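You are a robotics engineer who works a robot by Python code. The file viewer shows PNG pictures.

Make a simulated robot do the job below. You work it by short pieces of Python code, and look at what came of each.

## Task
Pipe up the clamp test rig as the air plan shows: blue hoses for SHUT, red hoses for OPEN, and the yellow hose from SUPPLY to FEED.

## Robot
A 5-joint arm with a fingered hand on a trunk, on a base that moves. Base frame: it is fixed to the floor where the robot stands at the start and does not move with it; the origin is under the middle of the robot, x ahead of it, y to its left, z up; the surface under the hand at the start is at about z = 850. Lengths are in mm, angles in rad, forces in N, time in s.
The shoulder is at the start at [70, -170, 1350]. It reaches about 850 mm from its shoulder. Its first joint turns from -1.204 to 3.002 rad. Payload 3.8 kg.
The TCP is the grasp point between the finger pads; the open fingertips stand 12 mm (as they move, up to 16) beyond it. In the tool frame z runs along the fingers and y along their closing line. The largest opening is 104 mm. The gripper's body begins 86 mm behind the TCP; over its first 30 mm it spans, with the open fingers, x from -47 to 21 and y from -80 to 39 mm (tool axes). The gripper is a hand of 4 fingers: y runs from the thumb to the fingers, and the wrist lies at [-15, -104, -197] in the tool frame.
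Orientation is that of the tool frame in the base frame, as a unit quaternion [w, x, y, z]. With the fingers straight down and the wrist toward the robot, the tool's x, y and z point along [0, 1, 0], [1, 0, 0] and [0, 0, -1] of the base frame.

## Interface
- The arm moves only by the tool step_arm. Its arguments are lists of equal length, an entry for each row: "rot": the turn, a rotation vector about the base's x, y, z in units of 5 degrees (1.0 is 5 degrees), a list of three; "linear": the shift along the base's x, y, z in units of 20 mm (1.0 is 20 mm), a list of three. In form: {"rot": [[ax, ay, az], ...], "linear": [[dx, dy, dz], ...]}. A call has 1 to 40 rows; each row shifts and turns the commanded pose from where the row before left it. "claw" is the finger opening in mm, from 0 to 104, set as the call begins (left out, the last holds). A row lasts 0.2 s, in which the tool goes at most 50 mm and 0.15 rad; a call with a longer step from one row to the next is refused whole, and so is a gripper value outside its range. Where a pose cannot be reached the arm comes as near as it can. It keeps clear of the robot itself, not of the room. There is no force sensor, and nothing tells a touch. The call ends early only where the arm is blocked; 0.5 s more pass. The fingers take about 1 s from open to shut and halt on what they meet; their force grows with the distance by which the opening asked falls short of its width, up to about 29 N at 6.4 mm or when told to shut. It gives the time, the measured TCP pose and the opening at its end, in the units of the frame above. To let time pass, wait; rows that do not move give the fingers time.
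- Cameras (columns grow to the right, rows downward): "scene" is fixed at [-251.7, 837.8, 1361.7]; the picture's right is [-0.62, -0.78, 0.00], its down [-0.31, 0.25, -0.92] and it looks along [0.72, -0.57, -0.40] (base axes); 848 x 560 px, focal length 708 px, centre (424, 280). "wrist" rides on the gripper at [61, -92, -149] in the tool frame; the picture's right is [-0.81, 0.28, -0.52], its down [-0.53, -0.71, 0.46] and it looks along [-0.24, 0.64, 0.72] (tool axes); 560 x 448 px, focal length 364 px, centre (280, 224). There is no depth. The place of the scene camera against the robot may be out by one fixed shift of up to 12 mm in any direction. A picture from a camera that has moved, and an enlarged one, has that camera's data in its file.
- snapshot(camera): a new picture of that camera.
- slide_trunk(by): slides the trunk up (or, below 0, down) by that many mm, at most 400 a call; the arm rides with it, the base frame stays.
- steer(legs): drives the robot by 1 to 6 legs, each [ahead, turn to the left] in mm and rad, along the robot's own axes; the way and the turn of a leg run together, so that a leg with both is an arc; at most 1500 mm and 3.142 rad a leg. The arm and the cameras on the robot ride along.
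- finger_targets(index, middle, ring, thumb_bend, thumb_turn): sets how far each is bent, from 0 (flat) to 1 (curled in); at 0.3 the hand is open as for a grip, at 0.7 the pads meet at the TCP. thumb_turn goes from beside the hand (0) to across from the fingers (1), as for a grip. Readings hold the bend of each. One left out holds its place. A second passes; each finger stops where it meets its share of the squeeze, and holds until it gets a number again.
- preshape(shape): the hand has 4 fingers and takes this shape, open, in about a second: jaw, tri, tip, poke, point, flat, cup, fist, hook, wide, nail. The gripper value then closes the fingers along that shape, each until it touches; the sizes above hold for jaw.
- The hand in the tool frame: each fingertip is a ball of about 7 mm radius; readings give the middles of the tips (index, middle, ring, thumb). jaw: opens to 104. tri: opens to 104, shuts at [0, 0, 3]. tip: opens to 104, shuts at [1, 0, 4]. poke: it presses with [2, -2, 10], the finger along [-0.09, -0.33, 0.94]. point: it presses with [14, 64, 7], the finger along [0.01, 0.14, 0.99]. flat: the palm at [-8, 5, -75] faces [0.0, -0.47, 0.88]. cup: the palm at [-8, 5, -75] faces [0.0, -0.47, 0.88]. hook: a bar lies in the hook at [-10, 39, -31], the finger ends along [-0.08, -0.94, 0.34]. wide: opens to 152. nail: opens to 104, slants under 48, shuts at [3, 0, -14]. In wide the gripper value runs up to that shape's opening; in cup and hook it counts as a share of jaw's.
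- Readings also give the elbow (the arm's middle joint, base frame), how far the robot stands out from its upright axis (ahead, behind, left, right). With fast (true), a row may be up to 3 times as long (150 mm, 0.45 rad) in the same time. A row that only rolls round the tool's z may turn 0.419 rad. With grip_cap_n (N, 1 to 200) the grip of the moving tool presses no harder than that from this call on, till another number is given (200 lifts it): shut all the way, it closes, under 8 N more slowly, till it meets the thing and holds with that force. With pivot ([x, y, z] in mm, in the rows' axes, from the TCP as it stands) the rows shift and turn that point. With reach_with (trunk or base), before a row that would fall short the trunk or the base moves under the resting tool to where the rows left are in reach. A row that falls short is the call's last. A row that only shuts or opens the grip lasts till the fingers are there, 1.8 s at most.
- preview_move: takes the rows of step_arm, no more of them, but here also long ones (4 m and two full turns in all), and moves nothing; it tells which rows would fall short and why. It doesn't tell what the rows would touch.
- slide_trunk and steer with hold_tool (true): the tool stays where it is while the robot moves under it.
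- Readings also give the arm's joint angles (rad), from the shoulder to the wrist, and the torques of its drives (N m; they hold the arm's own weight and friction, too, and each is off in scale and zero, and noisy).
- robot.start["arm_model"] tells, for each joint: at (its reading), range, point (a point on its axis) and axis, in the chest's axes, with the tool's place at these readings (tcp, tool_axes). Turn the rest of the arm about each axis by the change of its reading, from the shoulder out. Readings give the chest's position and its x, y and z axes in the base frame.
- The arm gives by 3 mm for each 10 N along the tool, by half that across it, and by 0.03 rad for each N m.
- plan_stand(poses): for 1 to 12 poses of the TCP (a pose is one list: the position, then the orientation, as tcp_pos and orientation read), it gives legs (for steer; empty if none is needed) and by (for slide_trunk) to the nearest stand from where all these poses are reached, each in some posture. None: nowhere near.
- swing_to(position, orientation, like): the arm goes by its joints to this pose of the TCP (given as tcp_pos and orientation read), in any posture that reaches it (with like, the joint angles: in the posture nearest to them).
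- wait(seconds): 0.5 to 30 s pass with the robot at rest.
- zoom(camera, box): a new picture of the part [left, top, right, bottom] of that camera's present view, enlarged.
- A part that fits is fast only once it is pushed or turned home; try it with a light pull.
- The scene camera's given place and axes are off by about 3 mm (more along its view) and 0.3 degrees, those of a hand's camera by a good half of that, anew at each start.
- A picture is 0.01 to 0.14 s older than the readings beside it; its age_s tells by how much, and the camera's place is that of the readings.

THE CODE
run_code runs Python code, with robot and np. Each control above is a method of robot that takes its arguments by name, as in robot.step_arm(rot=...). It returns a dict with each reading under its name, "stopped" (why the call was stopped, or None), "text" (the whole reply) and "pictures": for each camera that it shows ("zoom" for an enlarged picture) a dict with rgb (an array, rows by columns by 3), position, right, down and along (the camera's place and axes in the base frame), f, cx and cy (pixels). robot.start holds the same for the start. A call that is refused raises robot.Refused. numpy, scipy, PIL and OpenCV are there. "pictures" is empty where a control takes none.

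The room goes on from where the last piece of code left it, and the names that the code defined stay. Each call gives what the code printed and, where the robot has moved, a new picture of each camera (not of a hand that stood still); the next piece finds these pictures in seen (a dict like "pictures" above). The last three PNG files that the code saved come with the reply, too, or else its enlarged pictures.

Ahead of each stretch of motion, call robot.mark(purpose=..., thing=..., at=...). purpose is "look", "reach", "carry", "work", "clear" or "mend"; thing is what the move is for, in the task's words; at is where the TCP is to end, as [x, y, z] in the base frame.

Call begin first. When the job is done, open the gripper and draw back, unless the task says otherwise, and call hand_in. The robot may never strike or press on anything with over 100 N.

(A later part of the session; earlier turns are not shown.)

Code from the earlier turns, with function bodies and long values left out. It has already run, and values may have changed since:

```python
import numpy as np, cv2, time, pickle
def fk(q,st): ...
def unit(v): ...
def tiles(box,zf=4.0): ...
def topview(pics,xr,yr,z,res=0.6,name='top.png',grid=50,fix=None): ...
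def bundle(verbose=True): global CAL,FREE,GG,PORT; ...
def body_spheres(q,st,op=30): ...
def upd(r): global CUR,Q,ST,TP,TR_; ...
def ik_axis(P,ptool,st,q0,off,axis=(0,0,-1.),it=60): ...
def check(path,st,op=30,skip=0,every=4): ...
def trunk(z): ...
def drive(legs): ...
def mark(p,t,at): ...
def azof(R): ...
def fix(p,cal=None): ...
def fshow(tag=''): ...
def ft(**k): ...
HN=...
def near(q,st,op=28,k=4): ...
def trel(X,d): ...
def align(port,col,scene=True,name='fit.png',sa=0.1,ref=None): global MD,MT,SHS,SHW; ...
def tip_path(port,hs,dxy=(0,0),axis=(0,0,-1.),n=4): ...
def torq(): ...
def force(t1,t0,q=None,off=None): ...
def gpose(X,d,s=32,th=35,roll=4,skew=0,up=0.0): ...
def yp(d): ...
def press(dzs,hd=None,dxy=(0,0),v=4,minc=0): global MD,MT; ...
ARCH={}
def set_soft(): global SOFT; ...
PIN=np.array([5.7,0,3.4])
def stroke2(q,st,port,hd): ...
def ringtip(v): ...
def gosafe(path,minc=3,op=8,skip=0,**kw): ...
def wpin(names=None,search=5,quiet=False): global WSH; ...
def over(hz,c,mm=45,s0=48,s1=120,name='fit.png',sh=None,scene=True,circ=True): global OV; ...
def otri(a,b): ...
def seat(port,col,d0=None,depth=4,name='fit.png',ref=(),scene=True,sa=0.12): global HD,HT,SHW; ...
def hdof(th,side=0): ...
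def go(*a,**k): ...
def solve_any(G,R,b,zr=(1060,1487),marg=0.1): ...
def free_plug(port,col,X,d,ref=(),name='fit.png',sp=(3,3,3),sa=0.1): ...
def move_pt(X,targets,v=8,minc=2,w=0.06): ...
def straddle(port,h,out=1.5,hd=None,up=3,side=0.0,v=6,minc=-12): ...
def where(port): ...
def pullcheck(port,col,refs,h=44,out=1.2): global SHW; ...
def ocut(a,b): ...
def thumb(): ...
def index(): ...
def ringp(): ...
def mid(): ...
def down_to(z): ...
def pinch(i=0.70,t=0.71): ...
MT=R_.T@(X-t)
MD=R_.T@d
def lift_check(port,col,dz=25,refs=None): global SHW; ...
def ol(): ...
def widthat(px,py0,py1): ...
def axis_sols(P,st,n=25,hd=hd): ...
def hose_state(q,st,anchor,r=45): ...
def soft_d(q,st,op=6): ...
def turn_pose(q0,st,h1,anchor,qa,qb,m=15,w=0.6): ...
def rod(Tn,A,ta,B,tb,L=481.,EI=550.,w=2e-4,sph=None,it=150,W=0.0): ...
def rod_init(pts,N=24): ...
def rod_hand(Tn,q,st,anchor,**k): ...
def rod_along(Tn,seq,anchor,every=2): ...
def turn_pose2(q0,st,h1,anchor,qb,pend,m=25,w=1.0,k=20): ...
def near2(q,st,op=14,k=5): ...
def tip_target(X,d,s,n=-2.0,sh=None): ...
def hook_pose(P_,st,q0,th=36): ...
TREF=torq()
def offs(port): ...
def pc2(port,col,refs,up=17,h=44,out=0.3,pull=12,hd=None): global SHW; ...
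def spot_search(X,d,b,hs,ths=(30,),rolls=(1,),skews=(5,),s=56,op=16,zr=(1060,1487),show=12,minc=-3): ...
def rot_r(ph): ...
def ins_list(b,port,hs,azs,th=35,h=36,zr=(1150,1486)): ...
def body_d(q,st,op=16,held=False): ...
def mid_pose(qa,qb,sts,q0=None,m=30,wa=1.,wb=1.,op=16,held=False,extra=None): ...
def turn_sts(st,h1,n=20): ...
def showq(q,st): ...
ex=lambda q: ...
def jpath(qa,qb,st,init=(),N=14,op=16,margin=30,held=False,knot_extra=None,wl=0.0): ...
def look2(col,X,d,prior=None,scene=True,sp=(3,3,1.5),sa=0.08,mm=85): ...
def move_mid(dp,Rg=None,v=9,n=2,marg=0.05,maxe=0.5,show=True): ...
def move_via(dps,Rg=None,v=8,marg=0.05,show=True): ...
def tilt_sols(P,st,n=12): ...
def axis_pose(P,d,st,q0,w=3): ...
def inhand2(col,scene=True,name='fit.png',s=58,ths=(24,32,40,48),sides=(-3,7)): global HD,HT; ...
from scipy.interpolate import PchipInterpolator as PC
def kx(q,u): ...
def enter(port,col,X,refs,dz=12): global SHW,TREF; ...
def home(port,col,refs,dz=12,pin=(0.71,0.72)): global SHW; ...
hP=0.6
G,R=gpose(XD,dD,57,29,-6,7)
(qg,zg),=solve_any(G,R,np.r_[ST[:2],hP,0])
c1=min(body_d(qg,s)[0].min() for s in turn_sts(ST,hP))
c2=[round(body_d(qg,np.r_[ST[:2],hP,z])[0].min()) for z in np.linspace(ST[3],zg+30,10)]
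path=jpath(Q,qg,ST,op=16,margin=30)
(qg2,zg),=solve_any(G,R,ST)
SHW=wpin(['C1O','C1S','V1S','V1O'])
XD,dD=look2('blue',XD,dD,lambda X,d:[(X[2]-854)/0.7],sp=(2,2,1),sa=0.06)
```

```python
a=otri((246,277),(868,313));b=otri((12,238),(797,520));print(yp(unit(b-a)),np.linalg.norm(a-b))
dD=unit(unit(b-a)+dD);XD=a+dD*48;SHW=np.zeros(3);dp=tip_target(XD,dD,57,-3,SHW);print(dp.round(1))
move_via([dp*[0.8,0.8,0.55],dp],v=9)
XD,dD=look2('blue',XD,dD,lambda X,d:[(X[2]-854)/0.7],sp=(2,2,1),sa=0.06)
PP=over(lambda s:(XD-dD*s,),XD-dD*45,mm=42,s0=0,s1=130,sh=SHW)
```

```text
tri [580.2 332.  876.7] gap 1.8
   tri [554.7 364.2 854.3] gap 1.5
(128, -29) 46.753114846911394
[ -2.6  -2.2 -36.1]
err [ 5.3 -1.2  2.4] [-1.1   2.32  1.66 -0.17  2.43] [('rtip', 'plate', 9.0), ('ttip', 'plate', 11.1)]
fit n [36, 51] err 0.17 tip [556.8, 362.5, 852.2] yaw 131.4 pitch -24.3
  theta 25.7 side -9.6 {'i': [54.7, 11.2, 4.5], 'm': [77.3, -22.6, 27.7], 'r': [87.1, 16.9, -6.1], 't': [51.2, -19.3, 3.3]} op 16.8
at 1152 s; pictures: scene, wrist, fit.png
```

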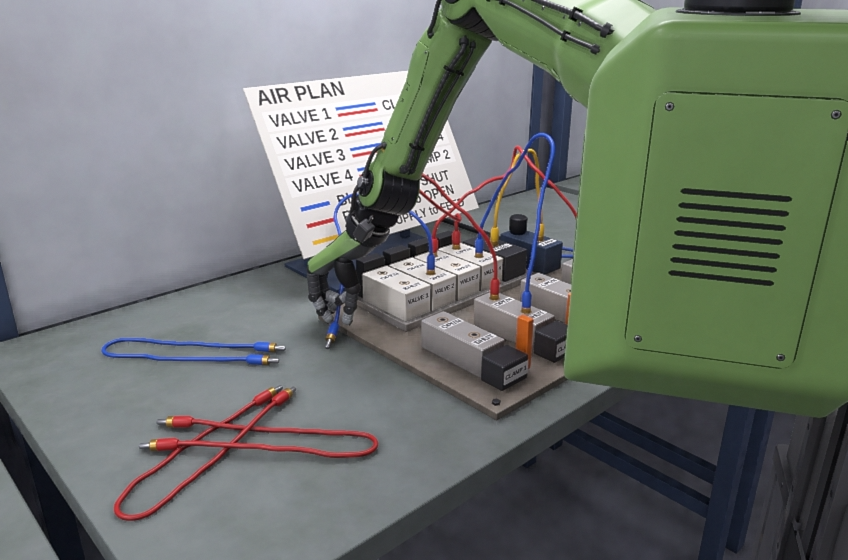

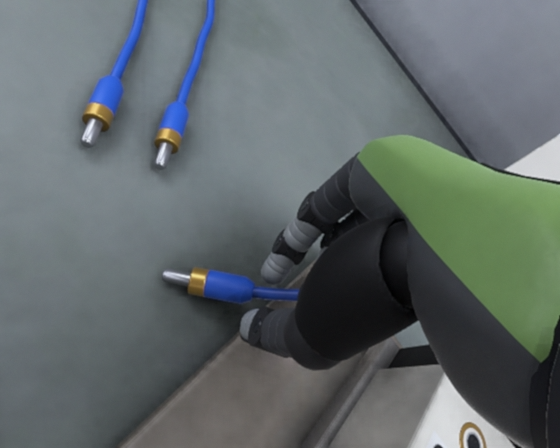

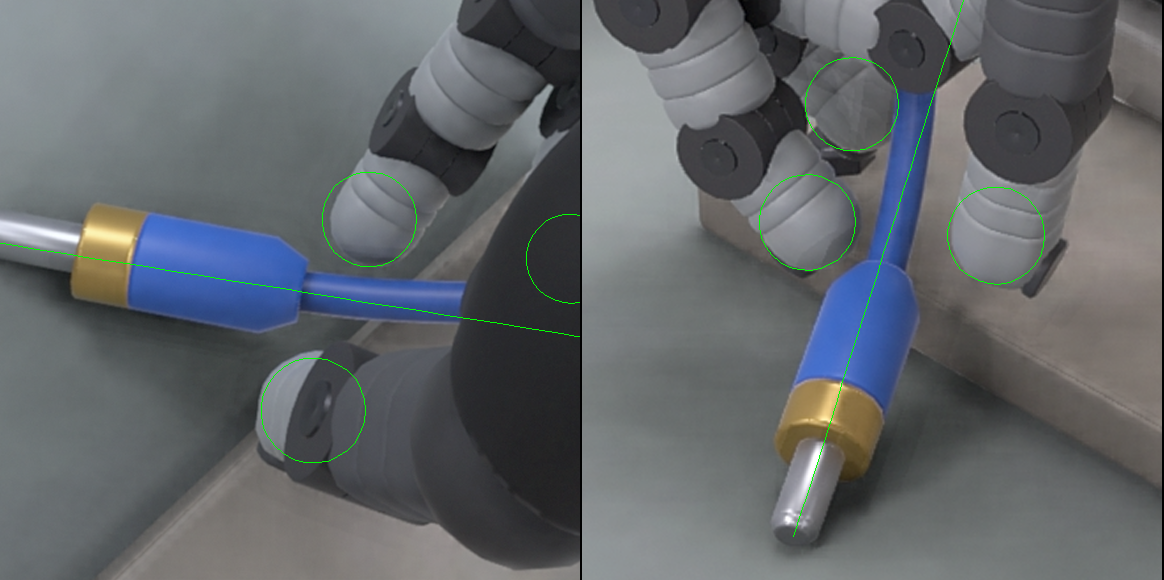

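```python
a=otri((301,292),(886,268));c_=otri((137,261),(838,402));i_=otri((376,220),(806,222));t_=otri((304,402),(996,238));print(index().round(1),thumb().round(1))
d=unit(c_-a);print(yp(d),np.linalg.norm(c_-a));trel(a+d*48,d)
Xw,dw=look2('blue',a+d*48,d,None,scene=False,sp=(3,3,3),sa=0.08)
```

```text
tri [582.8 330.5 874.4] gap 1.1
   tri [569.6 347.2 863.4] gap 0.9
   tri [599.5 332.9 875.9] gap 0.1
   tri [571.  319.  880.2] gap 1.1
[598.1 333.6 876.6] [572.1 317.6 879.7]
(128, -27) 23.978709790767606
  theta 28.1 side -6.2 {'i': [55.2, 13.9, 1.4], 'm': [80.7, -18.5, 23.4], 'r': [86.8, 21.7, -10.5], 't': [53.5, -16.7, 0.1]} op 16.8
fit n [66] err 0.09 tip [558.6, 363.2, 851.3] yaw 128.6 pitch -26.8
  theta 27.8 side -6.7 {'i': [54.0, 12.0, 3.3], 'm': [79.1, -20.7, 25.5], 'r': [85.7, 19.4, -8.4], 't': [52.0, -18.6, 2.0]} op 16.8
at 1152 s; pictures: 2618_zoom.png
```

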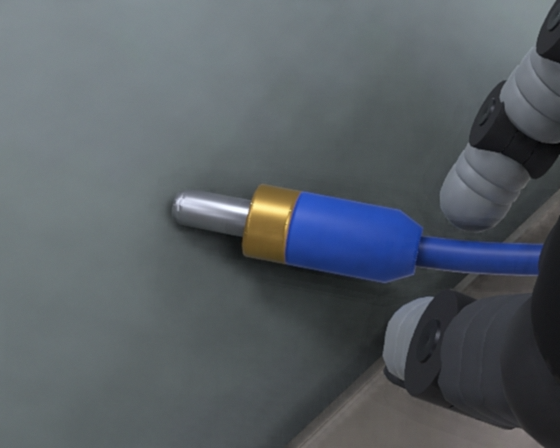

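```python
dD=d;XD=a+d*48;dp=tip_target(XD,dD,57,-3.3,SHW);print(dp.round(1));m0=mid();move_mid(dp,n=1,v=5);print((mid()-m0).round(1));trel(XD,dD)
pinch(0.70,0.71);fshow()
PP=over(lambda s:(XD-dD*s,),XD-dD*45,mm=42,s0=0,s1=130,sh=SHW)
```

```text
[ 3.2 -2.9 -2.5]
Traceback (most recent call last):
  File "code664", line 1, in <module>
    dD=d;XD=a+d*48;dp=tip_target(XD,dD,57,-3.3,SHW);print(dp.round(1));m0=mid();move_mid(dp,n=1,v=5);print((mid()-m0).round(1));trel(XD,dD)
                                                                                ~~~~~~~~^^^^^^^^^^^^
AssertionError: 2.039023652778596
at 1152 s; pictures: none, as the robot has not moved
```

```python
m0=mid();move_mid(dp,n=1,v=5,marg=0.0);print((mid()-m0).round(1),Q.round(2));trel(XD,dD)
pinch(0.70,0.71);fshow()
PP=over(lambda s:(XD-dD*s,),XD-dD*45,mm=42,s0=0,s1=130,sh=SHW)
```

```text
err [ 0.4 -0.1  0.2] [('rtip', 'plate', 6.0), ('ttip', 'plate', 7.9)]
[ 3.5 -3.9 -2. ] [-1.11  2.33  1.65 -0.17  2.43]
  theta 27.9 side -6.3 {'i': [59.0, 15.1, -2.7], 'm': [84.4, -17.4, 19.4], 'r': [90.6, 22.7, -14.5], 't': [57.2, -15.5, -4.0]} op 16.8
{'index': 0.7, 'thumb_bend': 0.71, 'thumb_turn': 0.965} t 1153.8 fingers op 4.1 bend [0.67, 0.86, 0.55, 0.69, 0.99] [[7.4, 8.8, 4.8], [-9.4, -13.8, -29.2], [-26.8, 26.8, -0.1], [5.1, -9.8, 3.0]] 
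   pinch op 4.1 apart 18.8
 t 1154.3 fingers op 4.1 bend [0.67, 0.86, 0.55, 0.69, 0.99] [[7.4, 8.8, 4.8], [-9.4, -13.8, -29.2], [-26.8, 26.8, -0.1], [5.1, -9.8, 3.0]]
at 1154 s; pictures: scene, wrist, fit.png
```

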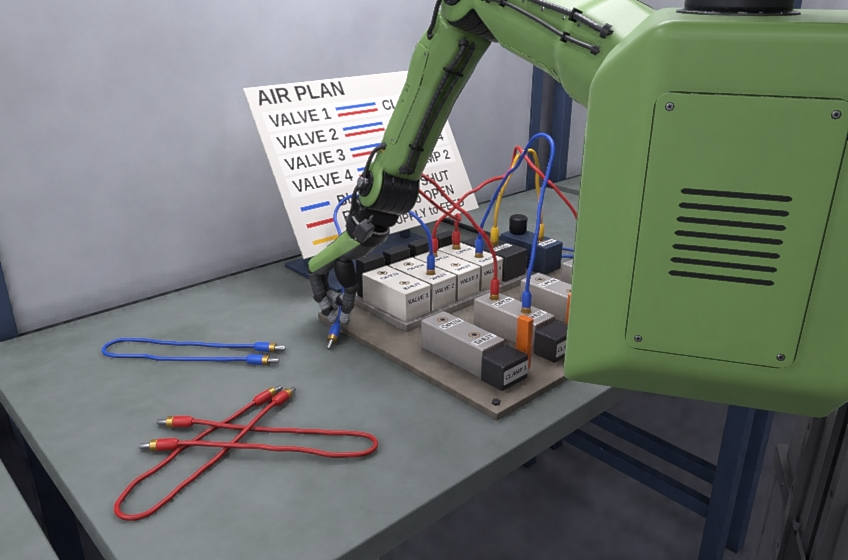

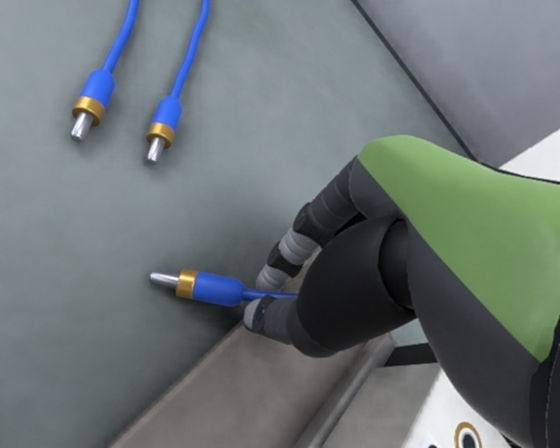

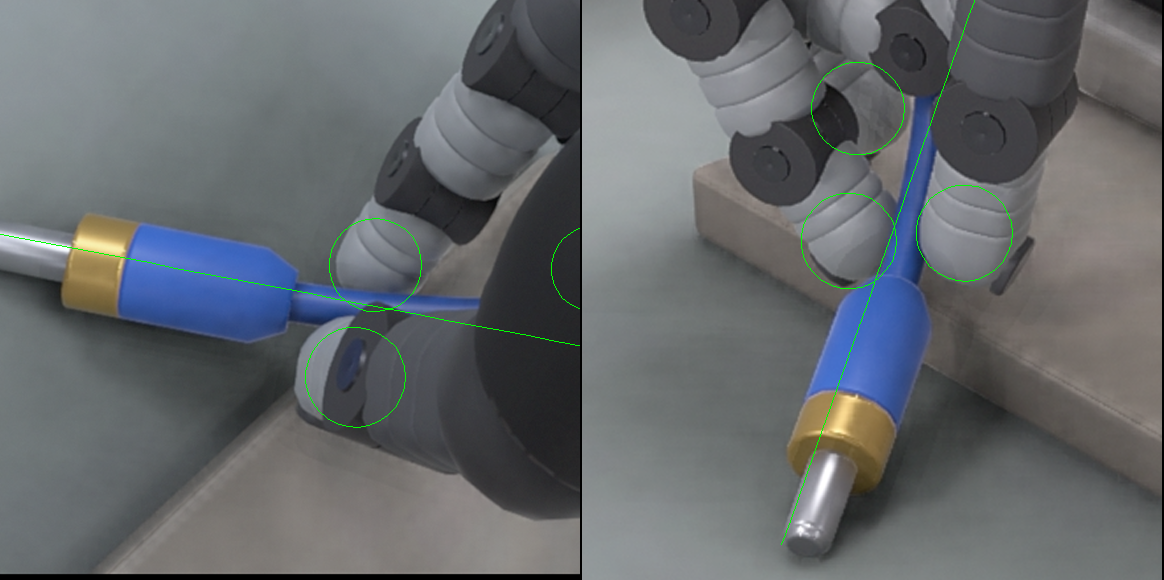

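```python
ft(ring=0.755);upd(robot.wait(seconds=0.7));fshow();RING=ringtip(0.755)
X,d=inhand2('blue',name=None,scene=False);PP=over(lambda s:(X-d*s,),X-d*60,mm=55,s0=0,s1=130)
P=PORT['C1S'];hd=hdof(36,3)
for z in (1400,1440,1480):
    s=np.r_[ST[:3],z];q,e,an=ik_axis(P+[0,0,16],hd,s,np.array([-0.9,1.0,1.7,0.4,-0.6]),PIN+hd*58);print(z,q.round(2),round(e,2),round(azof(fk(q,s)[1])),[(n[0],n[1],round(n[2])) for n in near(q,s,6,3)],stroke2(q,s,'C1S',hd))
```

```text
{'ring': 0.755} t 1155.2 fingers op 4.1 bend [0.67, 0.86, 0.74, 0.7, 0.99] [[7.4, 8.8, 4.8], [-9.4, -13.8, -29.2], [-26.7, -1.5, -7.1], [5.1, -9.8, 3.0]] 
 t 1156.3 fingers op 4.1 bend [0.67, 0.86, 0.75, 0.7, 0.99] [[7.4, 8.8, 4.8], [-9.4, -13.8, -29.2], [-25.7, -2.7, -8.2], [5.1, -9.8, 3.0]] 
t 1156.3 n [69] tip [554.9, 363.6, 851.7] yaw/pitch 128 -26.2 | theta 27.0 side -6.7 op 4.1 s/y/deep {'i': [57.1, 9.4, 0.9], 'm': [84.6, -17.3, -21.0], 'r': [90.9, -6.1, 4.8], 't': [57.8, -9.4, 0.9]}
1400 [-1.12  1.63  1.59  1.   -0.71] 14.52 69 [('wrist', 'arch', -42), ('wr1', 'arch', -18), ('flange', 'arch', 3)] None
1440 [-1.04  1.29  1.7   0.67 -0.61] 0.0 44 [('wrist', 'arch', 25), ('wr1', 'arch', 25), ('flange', 'arch', 30)] ((4.5, 'tmcp', 'lever1', 'self', 195, 'ua'), 34.96027785891077)
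1480 [-0.94  0.98  1.76  0.38 -0.6 ] 0.0 22 [('tip_', 'lever1', 48), ('idip', 'lever1', 50), ('ttip', 'lever1', 52)] ((-0.1, 'tmcp', 'lever1', 'self', 153, 'ua'), 23.195308340735313)
at 1156 s; pictures: scene, wrist, fit.png
```

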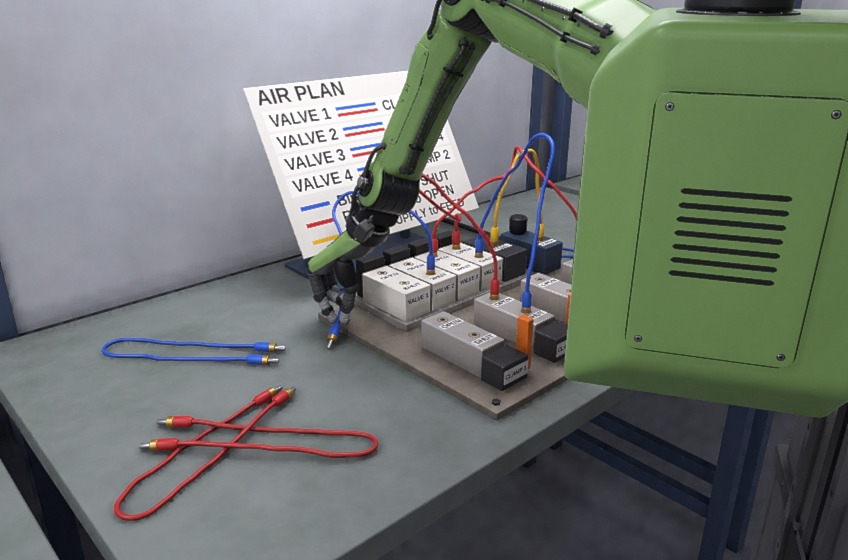

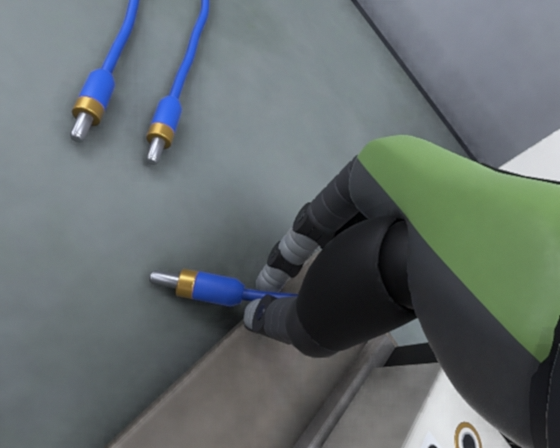

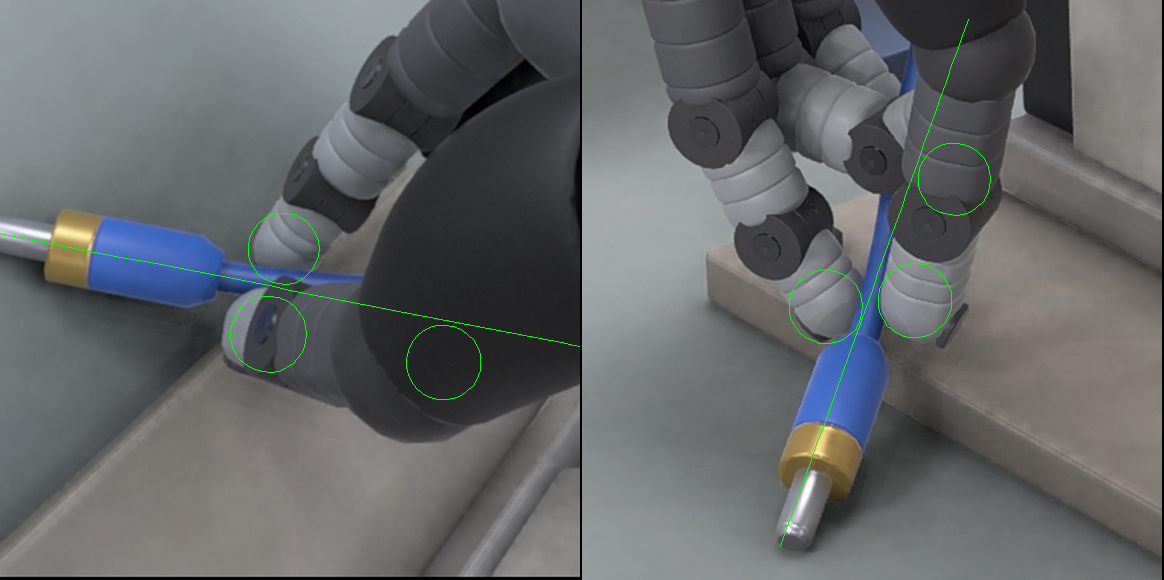

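```python
mark('carry','blue hose plug to CLAMP 1 SHUT',P+[0,0,48]);ARCH.pop('d');set_soft()
print([round(body_d(Q,np.r_[ST[:3],z],6)[0].min()) for z in np.linspace(ST[3],1472,6)])
trunk(1472);assert CUR['opening']>2.5
X,d=inhand2('blue',name=None,scene=False)
hd=hdof(35,2);HD=hd;HT=PIN+hd*58;qh,e,an=ik_axis(P+[0,0,16],hd,ST,np.array([-0.95,1.0,1.75,0.4,-0.6]),HT)
W=np.array([mid(),(500,320,1060),(420,275,1025),(378,240,995),P+[0,0,74]]);s_=np.r_[0,np.cumsum(np.linalg.norm(np.diff(W,axis=0),axis=1))];s_/=s_[-1]
def kx(q,u):
    t,R,_,_=fk(q,ST);p=t+R@PIN;return np.r_[max(R[2,1]-0.1,0)*6,(p-PC(s_,W)(u))/15]
path=jpath(Q,qh,ST,op=6,held=True,knot_extra=kx,margin=25);check(path,ST,6)
for q in list(path[::len(path)//8])+[path[-1]]: print(q.round(2),showq(q,ST),'y up',round(fk(q,ST)[1][2,1],2),np.round(hose_state(q,ST,'V2S'),1))
```

```text
[9, 32, 43, 58, 83, 87]
t 1159.2 stopped None tcp [592.7, 318.0, 1086.4] op 4.1 st [-63.8, 373.8, 0.605, 1467.4] q [-1.1, 2.32, 1.65, -0.17, 2.42] model-meas [-1.4, -0.9, 0.4] 0.15
t 1159.2 n [75] tip [557.6, 357.9, 1046.5] yaw/pitch 135 -35.8 | theta 37.8 side -9.8 op 4.1 s/y/deep {'i': [59.3, 6.7, -1.2], 'm': [89.1, -21.3, -17.8], 'r': [90.9, -10.4, 8.8], 't': [59.0, -12.1, -1.2]}
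path: min clear (44.6, 'wrist', 'arch') at 0.88 self 209 z 989.0 1087.0 len 268.0
[-1.1   2.32  1.65 -0.17  2.42] ([588, 322, 1083], 'plug', (120, -35), 'z', (-149, -84)) y up -0.11 [265.9  -0.5   0.3]
[-1.09  2.35  1.72 -0.13  1.98] ([554, 323, 1075], 'plug', (151, -43), 'z', (-90, -75)) y up -0.2 [279.1  -0.6   0.3]
[-1.1   2.36  1.8  -0.09  1.53] ([520, 322, 1066], 'plug', (-176, -46), 'z', (-65, -68)) y up -0.31 [294.5  -0.7   0.3]
[-1.1   2.34  1.87 -0.04  1.09] ([487, 316, 1057], 'plug', (-148, -45), 'z', (-45, -65)) y up -0.37 [307.7  -0.8   0.2]
[-1.1   2.22  1.91  0.04  0.67] ([457, 301, 1046], 'plug', (-131, -47), 'z', (-22, -66)) y up -0.33 [307.7  -0.9   0. ]
[-1.09  1.99  1.92  0.14  0.3 ] ([430, 282, 1033], 'plug', (-125, -53), 'z', (6, -66)) y up -0.24 [297.4  -0.9  -0. ]
[-1.06  1.7   1.9   0.25 -0.03] ([406, 264, 1019], 'plug', (-129, -64), 'z', (27, -59)) y up -0.13 [287.   -0.9   0.1]
[-1.02  1.37  1.83  0.37 -0.32] ([387, 248, 1003], 'plug', (-139, -77), 'z', (32, -48)) y up -0.06 [282.7  -0.8   0.3]
[-0.96  1.05  1.74  0.48 -0.6 ] ([374, 235, 982], 'plug', (-107, -90), 'z', (28, -35)) y up -0.03 [286.8  -0.7   0.6]
at 1159 s; pictures: scene, wrist, 2633_zoom.png, 2634_zoom.png
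```

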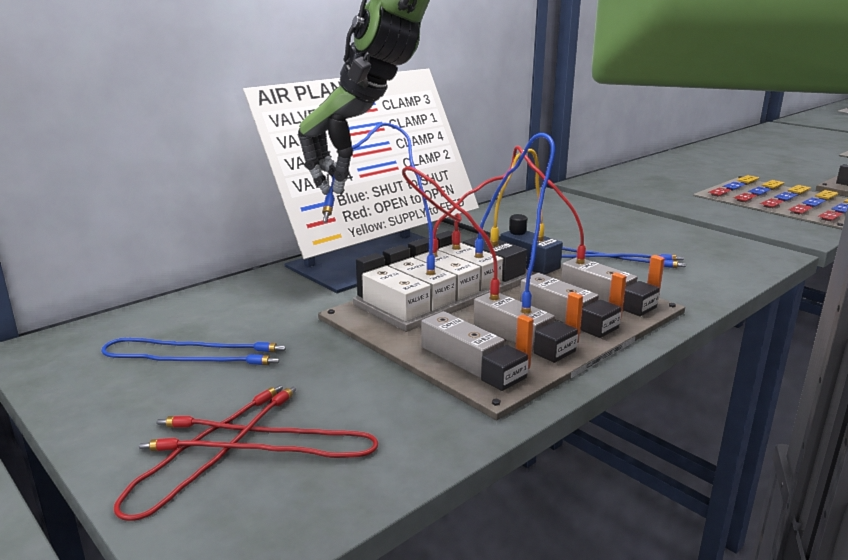

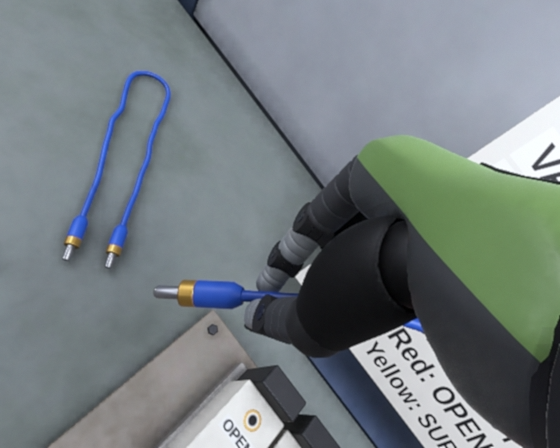

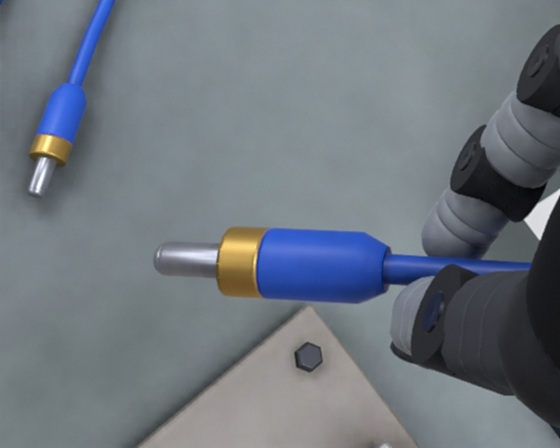

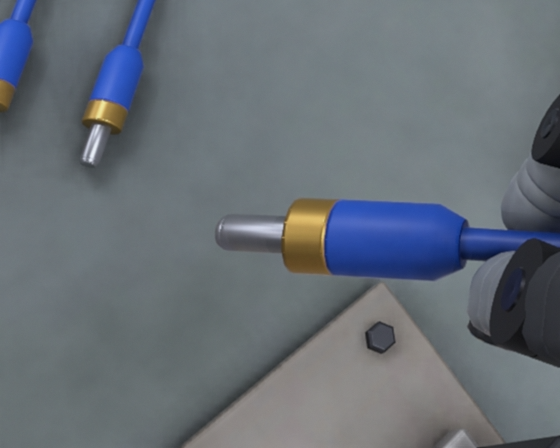

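```python
def kx(q,u):
    t,R,_,_=fk(q,ST);p=t+R@PIN;return np.r_[max(R[2,1]-0.15,0)*6,(p-PC(s_,W)(u))/25,max(-0.45-hose_state(q,ST,'V2S')[1],0)*10]
path=jpath(Q,qh,ST,init=[np.array([-1.0,1.7,2.0,-0.4,1.3]),np.array([-0.95,1.2,2.0,-0.1,0.2])],op=6,held=True,knot_extra=kx,margin=25);check(path,ST,6)
for q in list(path[::len(path)//8])+[path[-1]]: print(q.round(2),showq(q,ST),'y up',round(fk(q,ST)[1][2,1],2),np.round(hose_state(q,ST,'V2S'),1))
```

```text
path: min clear (39.5, 'wrist', 'arch') at 0.78 self 213 z 989.0 1087.0 len 265.0
[-1.1   2.32  1.65 -0.17  2.42] ([588, 322, 1083], 'plug', (120, -35), 'z', (-149, -84)) y up -0.11 [265.9  -0.5   0.3]
[-1.08  2.28  1.8  -0.2   2.17] ([529, 322, 1069], 'plug', (135, -36), 'z', (-130, -80)) y up -0.17 [249.8  -0.4   0.3]
[-1.06  2.2   1.89 -0.16  1.82] ([481, 311, 1058], 'plug', (154, -37), 'z', (-111, -77)) y up -0.21 [245.6  -0.5   0.3]
[-1.03  2.01  1.92 -0.06  1.45] ([449, 292, 1050], 'plug', (164, -36), 'z', (-101, -81)) y up -0.16 [237.9  -0.4   0.2]
[-0.99  1.77  1.91  0.06  1.08] ([426, 276, 1037], 'plug', (168, -38), 'z', (-32, -86)) y up -0.02 [232.6  -0.4   0.2]
[-0.96  1.54  1.87  0.19  0.69] ([409, 264, 1021], 'plug', (170, -45), 'z', (30, -78)) y up 0.11 [232.3  -0.4   0.2]
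[-0.95  1.33  1.82  0.31  0.29] ([396, 252, 1003], 'plug', (170, -56), 'z', (31, -65)) y up 0.18 [238.8  -0.4   0.3]
[-0.94  1.16  1.77  0.41 -0.15] ([385, 242, 988], 'plug', (168, -72), 'z', (29, -50)) y up 0.13 [255.8  -0.5   0.5]
[-0.96  1.05  1.74  0.48 -0.6 ] ([374, 235, 982], 'plug', (-107, -90), 'z', (28, -35)) y up -0.03 [286.8  -0.7   0.6]
at 1159 s; pictures: none, as the robot has not moved
```

```python
gosafe(path,minc=5,op=6,v=16,w=0.11,acc=4);upd(robot.wait(seconds=0.5));fshow()
RF=['C1O','V1S','V1O'];SHW=wpin(RF)
X,d=inhand2('blue',name=None,scene=False);X,d=align('C1S','blue',ref=['C1O'],name=None);X,d=align('C1S','blue',ref=['C1O'])
```

```text
path: min clear (39.5, 'wrist', 'arch') at 0.78 self 213 z 989.0 1087.0 len 265.0
t 1165.6 stopped None tcp [374.6, 236.5, 990.0] op 4.0 st [-62.9, 374.6, 0.605, 1468.1] q [-0.96, 1.04, 1.74, 0.47, -0.6] model-meas [0.8, -0.6, -1.3] 0.17
   joints allow a turn about the tool's z of : [0.0, 0.0]
   rows 29 end err [-1.1, 0.1, 1.3] [-0.17, -0.04, -0.33]
 t 1166.1 fingers op 4.0 bend [0.67, 0.86, 0.75, 0.7, 0.99] [[7.4, 8.8, 4.8], [-9.4, -13.8, -29.2], [-25.7, -2.7, -8.2], [5.1, -9.8, 3.0]] 
wpin ['C1O'] [ 0.7 -0.4  0.3] res 0.01
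t 1166.1 n [73] tip [378.9, 227.9, 923.8] yaw/pitch -76 -79.4 | theta 32.4 side -8.0 op 4.0 s/y/deep {'i': [59.0, 7.2, -2.8], 'm': [87.9, -20.0, -22.1], 'r': [92.0, -9.0, 4.2], 't': [59.3, -11.7, -2.8]}
t 1166.1 n [55, 53] tip [378.0, 225.3, 925.6] yaw/pitch -71 -80.6 | theta 33.6 side -7.0 op 4.0 s/y/deep {'i': [57.4, 10.3, 0.5], 'm': [87.2, -16.4, -18.3], 'r': [90.5, -5.3, 8.1], 't': [58.1, -8.5, 0.5]}
   cam shifts [[0.7, -0.2, 0.1], [0.0, 0.1, -0.0]] tip-port [3.98, -9.79, 17.15] tilt [3.0, -8.8]
t 1166.1 n [55, 50] tip [378.0, 225.3, 925.7] yaw/pitch -71 -80.6 | theta 33.5 side -7.0 op 4.0 s/y/deep {'i': [57.4, 10.3, 0.4], 'm': [87.2, -16.3, -18.3], 'r': [90.6, -5.2, 8.1], 't': [58.1, -8.5, 0.4]}
   cam shifts [[0.7, -0.3, 0.1], [0.0, 0.1, -0.0]] tip-port [3.97, -9.82, 17.16] tilt [3.0, -8.9]
at 1166 s; pictures: scene, wrist, fit.png
```

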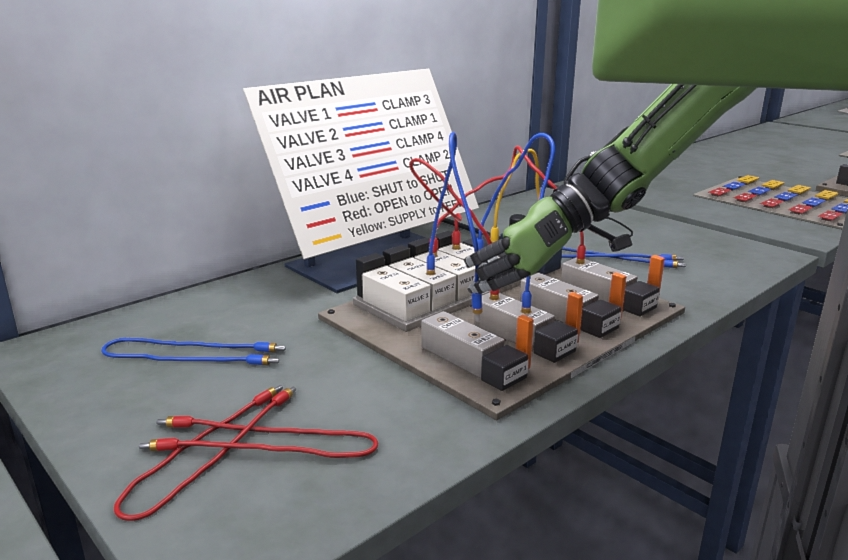

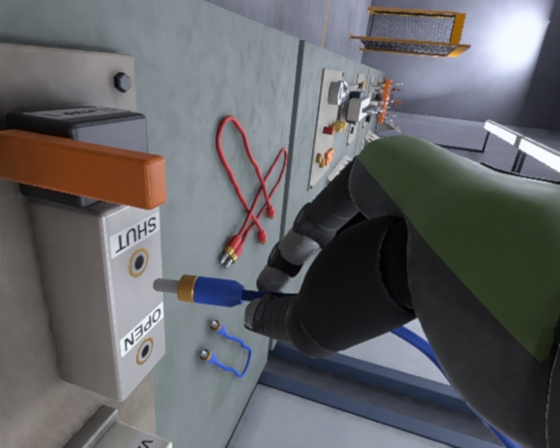

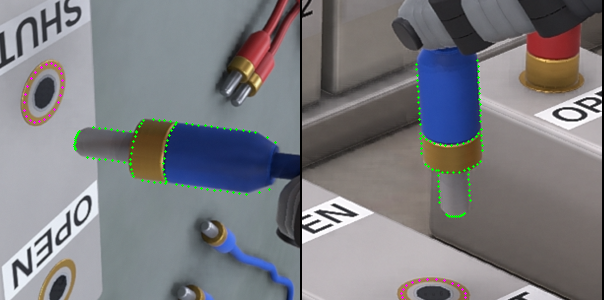

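```python
q,e,an=ik_axis(P+[0,0,5],MD,ST,Q,MT);print(q.round(2),round(azof(fk(q,ST)[1])),near(q,ST,6,3))
q2=ik_axis(P+[0,0,-2.5],MD,ST,q,MT)[0];print(round(azof(fk(q2,ST)[1])))
for dz in (0,-12,-24): print(dz,[(n[0],n[1],round(n[2])) for n in near(q2,ST+[0,0,0,dz],8,4)])
```

```text
[-0.88  0.89  1.64  0.59 -0.53] 25 [('tip_', 'lever1', 35.5), ('tmcp', 'lever1', 36.1), ('thenar', 'lever1', 42.4)]
23
0 [('tmcp', 'lever1', 28), ('tip_', 'lever1', 30), ('thenar', 'lever1', 35), ('ttip', 'lever1', 43)]
-12 [('tmcp', 'lever1', 17), ('thenar', 'lever1', 23), ('tip_', 'lever1', 26), ('ttip', 'C1', 33)]
-24 [('tmcp', 'lever1', 8), ('thenar', 'lever1', 12), ('ttip', 'C1', 21), ('tbase', 'lever1', 23)]
at 1166 s; pictures: none, as the robot has not moved
```

```python
go(tip_path('C1S',[5.5]),v=7,w=0.05,acc=4,v1=3,quiet=True)
X,d=align('C1S','blue',ref=['C1O'])
if np.linalg.norm((X-P)[:2])<2 and np.degrees(np.linalg.norm(d[:2]))<3: PP=enter('C1S','blue',X,['C1O'])
```

```text
t 1167.5 n [57, 69] tip [374.2, 234.2, 914.8] yaw/pitch -83 -88.4 | theta 33.2 side -8.7 op 4.0 s/y/deep {'i': [57.7, 9.8, -0.2], 'm': [86.6, -17.8, -19.1], 'r': [90.4, -6.8, 7.2], 't': [57.8, -9.1, -0.2]}
   cam shifts [[0.3, -0.1, 0.6], [0.0, 0.1, -0.0]] tip-port [0.24, -0.85, 6.34] tilt [0.2, -1.6]
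t 1168.5 az 23 op 4.0 clear 28
wpin ['C1O'] [ 0.4 -0.1  1. ] res 0.01
seat n [43, 63] tip-port [0.4, 0.1, -2.3] top leans [-0.3, 1.2]
  theta 33.0 side -8.7 {'i': [57.4, 9.7, -0.4], 'm': [86.2, -17.6, 19.0], 'r': [90.1, -7.0, -7.5], 't': [57.5, -9.2, -0.1]} op 4.0
  out/left/up  mid [0.9, 1.4, 55.1] index [1.8, 10.8, 54.9] thumb [-0.1, -8.0, 55.3] az 23 op 4.0 [('tmcp', 'lever1', 29.1), ('tip_', 'lever1', 30.9)]
t 1170.2 stopped None tcp [373.5, 238.0, 960.4] op 3.4 st [-64.4, 375.7, 0.605, 1457.5] q [-0.86, 0.84, 1.63, 0.57, -0.55] model-meas [-0.3, 1.3, 0.1] 0.08
F [0.2 0.3 6.5] 3.4
wpin ['C1O'] [-0.4  0.6  0.1] res 0.01
seat n [31, 44] tip-port [-0.1, -0.2, -8.1] top leans [-0.0, 3.7]
  theta 31.7 side -11.0 {'i': [55.1, 10.9, 0.0], 'm': [81.1, -18.1, 22.7], 'r': [85.4, -7.6, -5.8], 't': [54.3, -7.7, -0.3]} op 3.4
  out/left/up  mid [1.4, 4.7, 46.4] index [2.0, 14.0, 46.3] thumb [0.9, -4.6, 46.6] az 23 op 3.4 [('tmcp', 'lever1', 18.1), ('thenar', 'lever1', 24.0)]
at 1170 s; pictures: scene, wrist, fit.png
```

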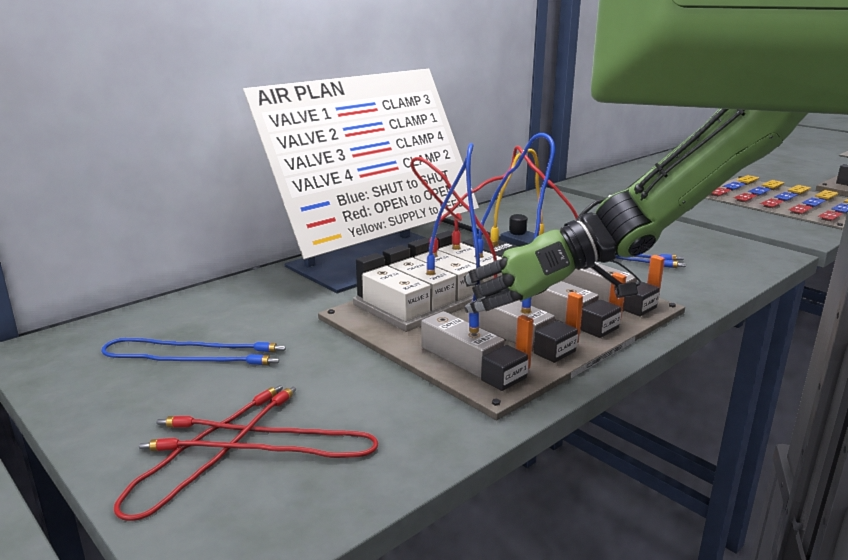

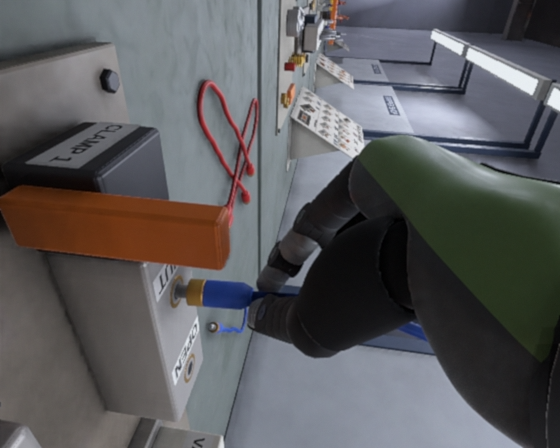

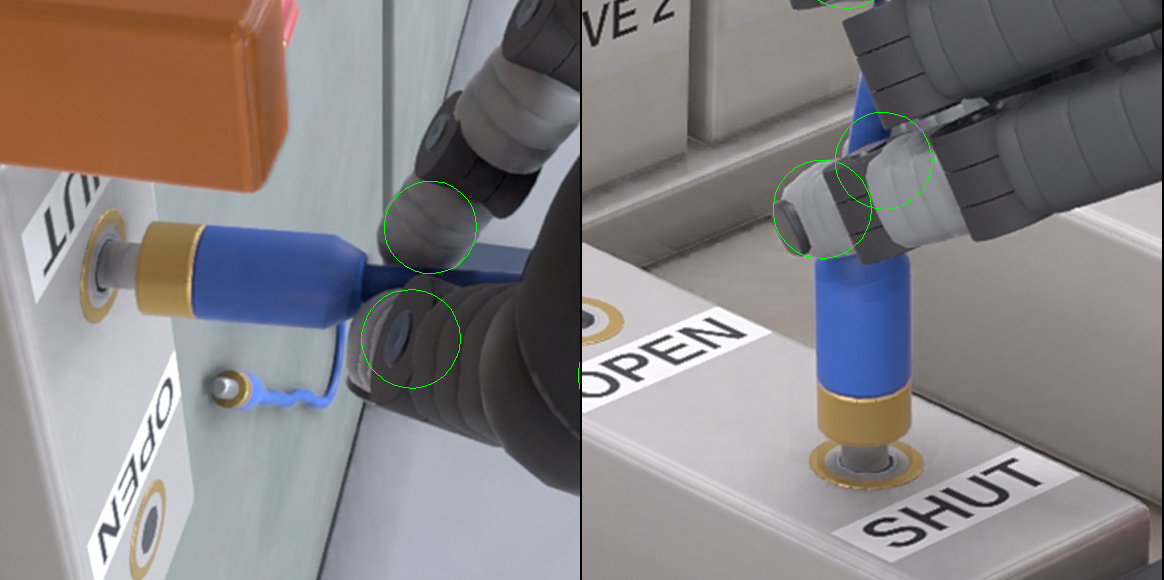

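```python
o,l=ol();press([-1,-2],dxy=(-l*4.6-o*0.6)[:2],minc=0);where('C1S')
PP=home('C1S','blue',['C1O'],dz=12)
```

```text
t 1171.1 tcp [374.4, 235.1, 958.6] op 3.4 torq [-4.89  7.06  1.1  -0.3   0.27] F [-0.1 -0.8  9.4]
  out/left/up  mid [1.1, 1.7, 44.6] index [1.7, 11.0, 44.5] thumb [0.6, -7.6, 44.8] az 23 op 3.4 [('tmcp', 'lever1', 15.5), ('thenar', 'lever1', 21.4)]
{'index': 0.71, 'thumb_bend': 0.72, 'thumb_turn': 0.965} t 1172.0 fingers op 3.1 bend [0.67, 0.86, 0.75, 0.69, 1.0] [[6.4, 9.0, 3.5], [-8.9, -13.8, -31.3], [-25.7, -2.7, -8.2], [2.6, -8.4, 2.8]] 
   pinch op 3.1 apart 17.8
t 1173.4 stopped None tcp [373.5, 235.0, 948.0] op 3.2 st [-65.9, 374.2, 0.605, 1446.4] q [-0.86, 0.84, 1.62, 0.58, -0.55] model-meas [-1.0, -0.2, -0.1] 0.12
F [-0.8 -1.7 15.8] 3.2
wpin [] [0. 0. 0.] res None
seat n [22, 33] tip-port [-0.3, -0.6, -14.4] top leans [0.7, 2.1]
  theta 31.5 side -9.3 {'i': [46.4, 8.8, 2.0], 'm': [75.1, -19.1, 22.6], 'r': [79.2, -8.0, -5.1], 't': [47.3, -9.1, 0.9]} op 3.2
  out/left/up  mid [-0.7, 0.9, 32.5] index [-0.5, 9.8, 31.8] thumb [-0.9, -8.0, 33.2] az 23 op 3.2 [('tmcp', 'lever1', 7.1), ('thenar', 'lever1', 13.1)]
at 1173 s; pictures: scene, wrist, fit.png
```

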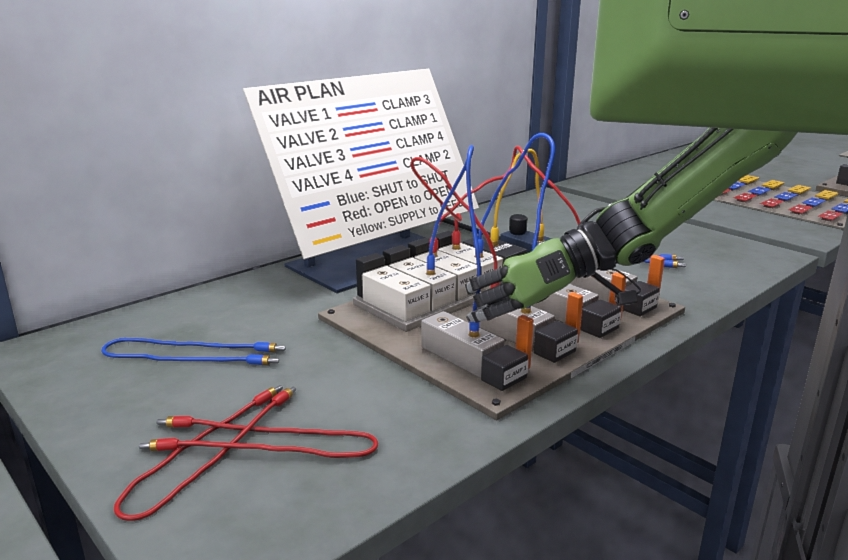

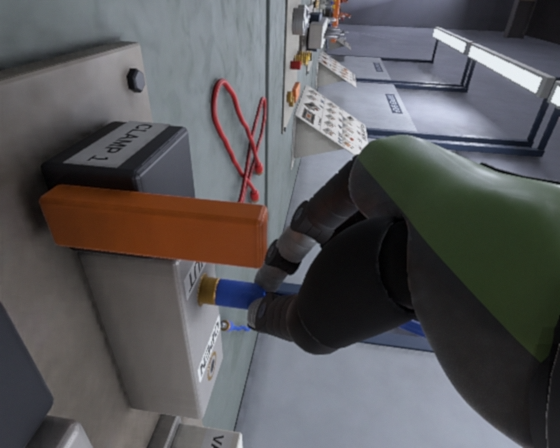

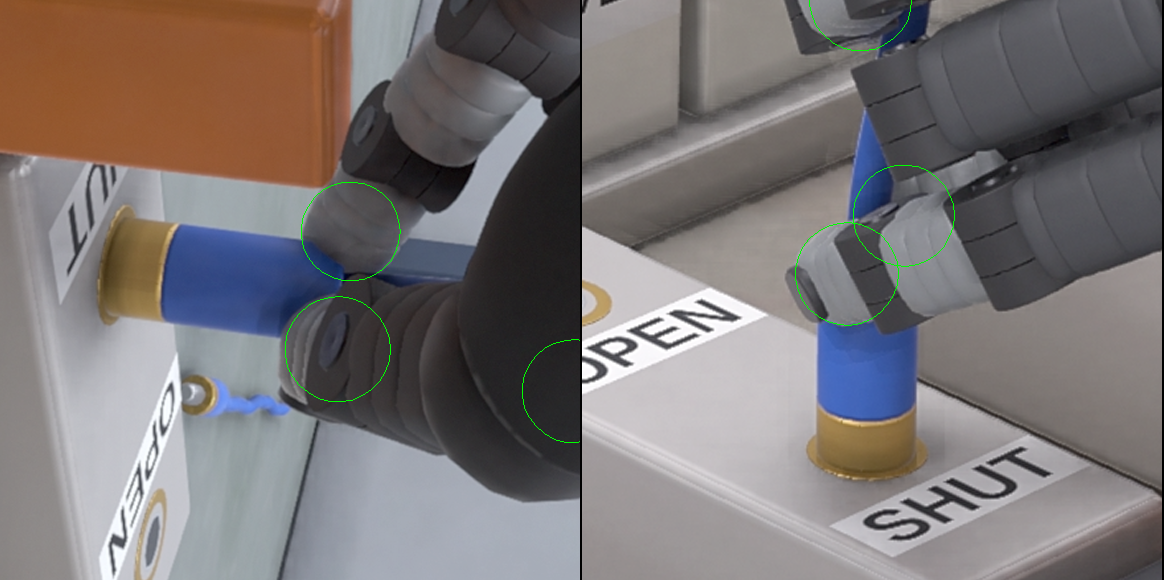

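```python
PP=pc2('C1S','blue',['C1O'],up=18,out=0.8)
```

```text
{'index': 0.645, 'thumb_bend': 0.66, 'thumb_turn': 0.965} t 1174.7 fingers op 13.3 bend [0.65, 0.86, 0.75, 0.67, 0.99] [[5.3, 14.9, 3.4], [-9.3, -14.3, -30.6], [-25.7, -2.7, -8.2], [4.8, -14.6, 2.9]] 
t 1175.6 stopped None tcp [376.5, 232.0, 962.8] op 12.8 st [-62.2, 374.6, 0.605, 1463.6] q [-0.86, 0.84, 1.61, 0.58, -0.55] model-meas [0.1, 0.5, 0.1] 0.2
wpin ['C1O'] [0.2 0.2 0.8] res 0.01
offs [ 1.2 -2.9 48.7]
{'index': 0.715, 'thumb_bend': 0.725, 'thumb_turn': 0.965} t 1176.5 fingers op 3.7 bend [0.67, 0.86, 0.75, 0.69, 0.99] [[6.1, 9.6, 3.9], [-9.3, -14.3, -30.6], [-25.7, -2.7, -8.2], [5.2, -8.8, 3.1]] 
   pinch op 3.7 apart 18.4
t 1177.7 stopped None tcp [375.1, 231.1, 974.3] op 3.8 st [-63.4, 374.8, 0.605, 1475.8] q [-0.86, 0.84, 1.61, 0.58, -0.54] model-meas [0.3, 0.4, 0.1] 0.13
PULL [ 0.6 -0.5 -6.4] 3.8
wpin ['C1O'] [-0.4  0.1 -0.7] res 0.01
seat n [31, 41] tip-port [-0.3, 0.0, -14.6] top leans [1.2, -1.2]
  theta 32.7 side -5.7 {'i': [72.9, 8.4, 0.2], 'm': [102.6, -18.5, 22.0], 'r': [105.4, -7.1, -5.7], 't': [72.8, -9.8, 1.8]} op 3.8
  out/left/up  mid [-0.5, -2.5, 58.2] index [1.1, 6.5, 58.5] thumb [-2.0, -11.6, 58.0] az 23 op 3.8 [('tip_', 'lever1', 33.0), ('tmcp', 'lever1', 33.1)]
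at 1178 s; pictures: scene, wrist, fit.png
```

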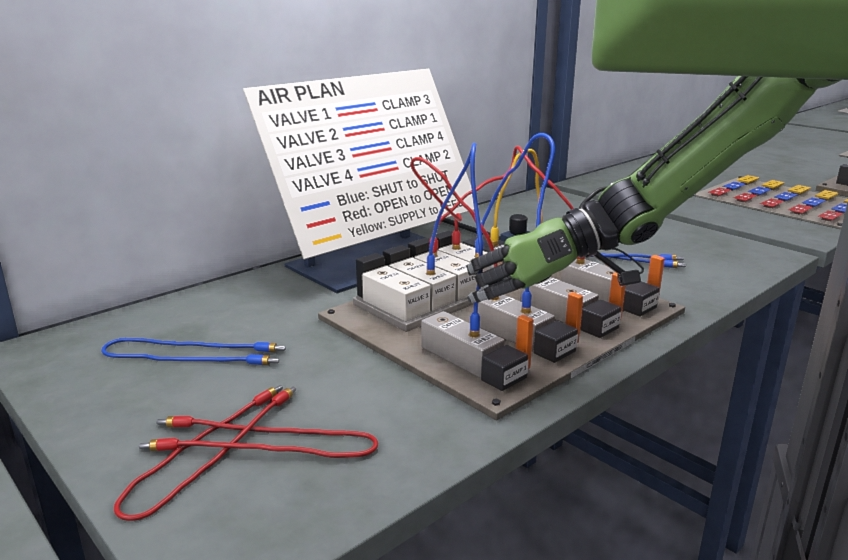

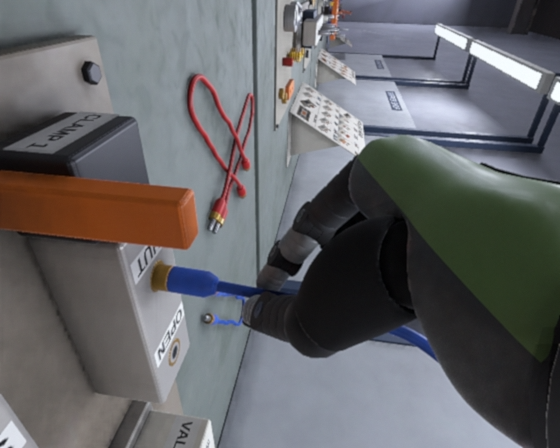

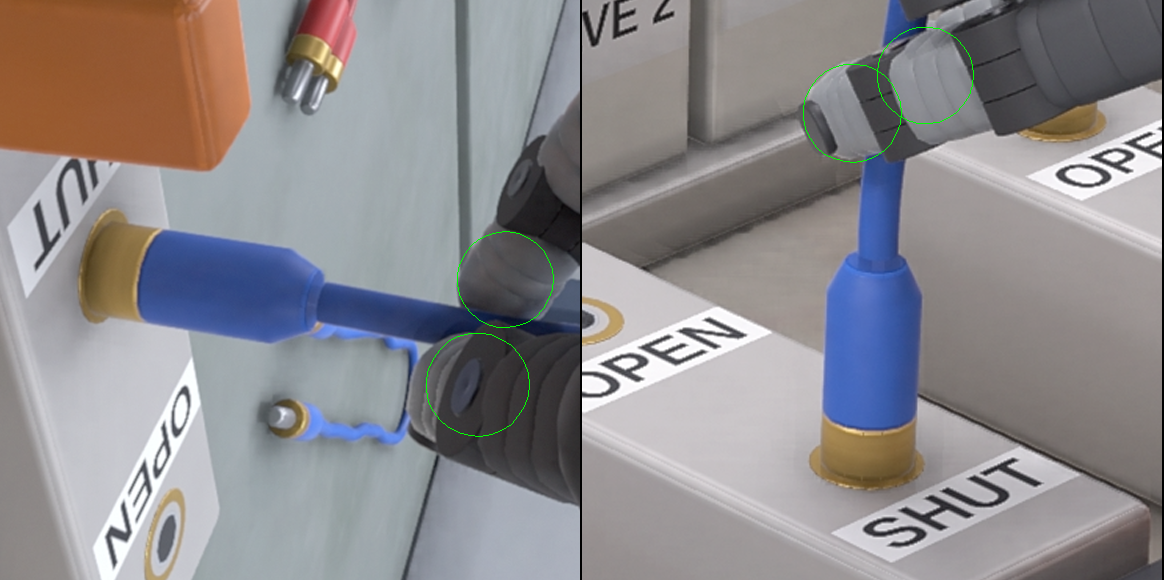

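```python
pinch(0.73,0.74);trunk(ST[3]+8);print('total',force(torq(),TREF)[0],CUR['opening'])
X,d=seat('C1S','blue',d0=np.zeros(3),depth=15,sa=0.05,name=None)
topview(tiles([80,320,500,530],4.0),(220,760),(280,760),855,0.5,'top.png',fix=fix)
```

```text
{'index': 0.73, 'thumb_bend': 0.74, 'thumb_turn': 0.965} t 1178.6 fingers op 3.3 bend [0.66, 0.86, 0.74, 0.7, 0.98] [[7.7, 10.6, 4.5], [-9.3, -14.3, -30.6], [-25.7, -2.7, -8.2], [7.8, -7.8, 2.8]] 
   pinch op 3.3 apart 18.5
t 1180.0 stopped None tcp [375.2, 232.5, 981.9] op 3.4 st [-63.3, 374.9, 0.605, 1482.1] q [-0.86, 0.84, 1.61, 0.58, -0.54] model-meas [0.6, 0.9, 0.3] 0.11
total [ 0.4  0.6 -2.7] 3.4
seat n [51, 26] tip-port [0.0, -0.1, -7.6] top leans [0.4, 0.3]
  theta 32.9 side -7.4 {'i': [73.5, 8.4, 0.1], 'm': [102.7, -20.1, 21.3], 'r': [105.8, -8.8, -6.4], 't': [71.3, -9.4, 2.5]} op 3.4
at 1180 s; pictures: scene, wrist, top.png
```

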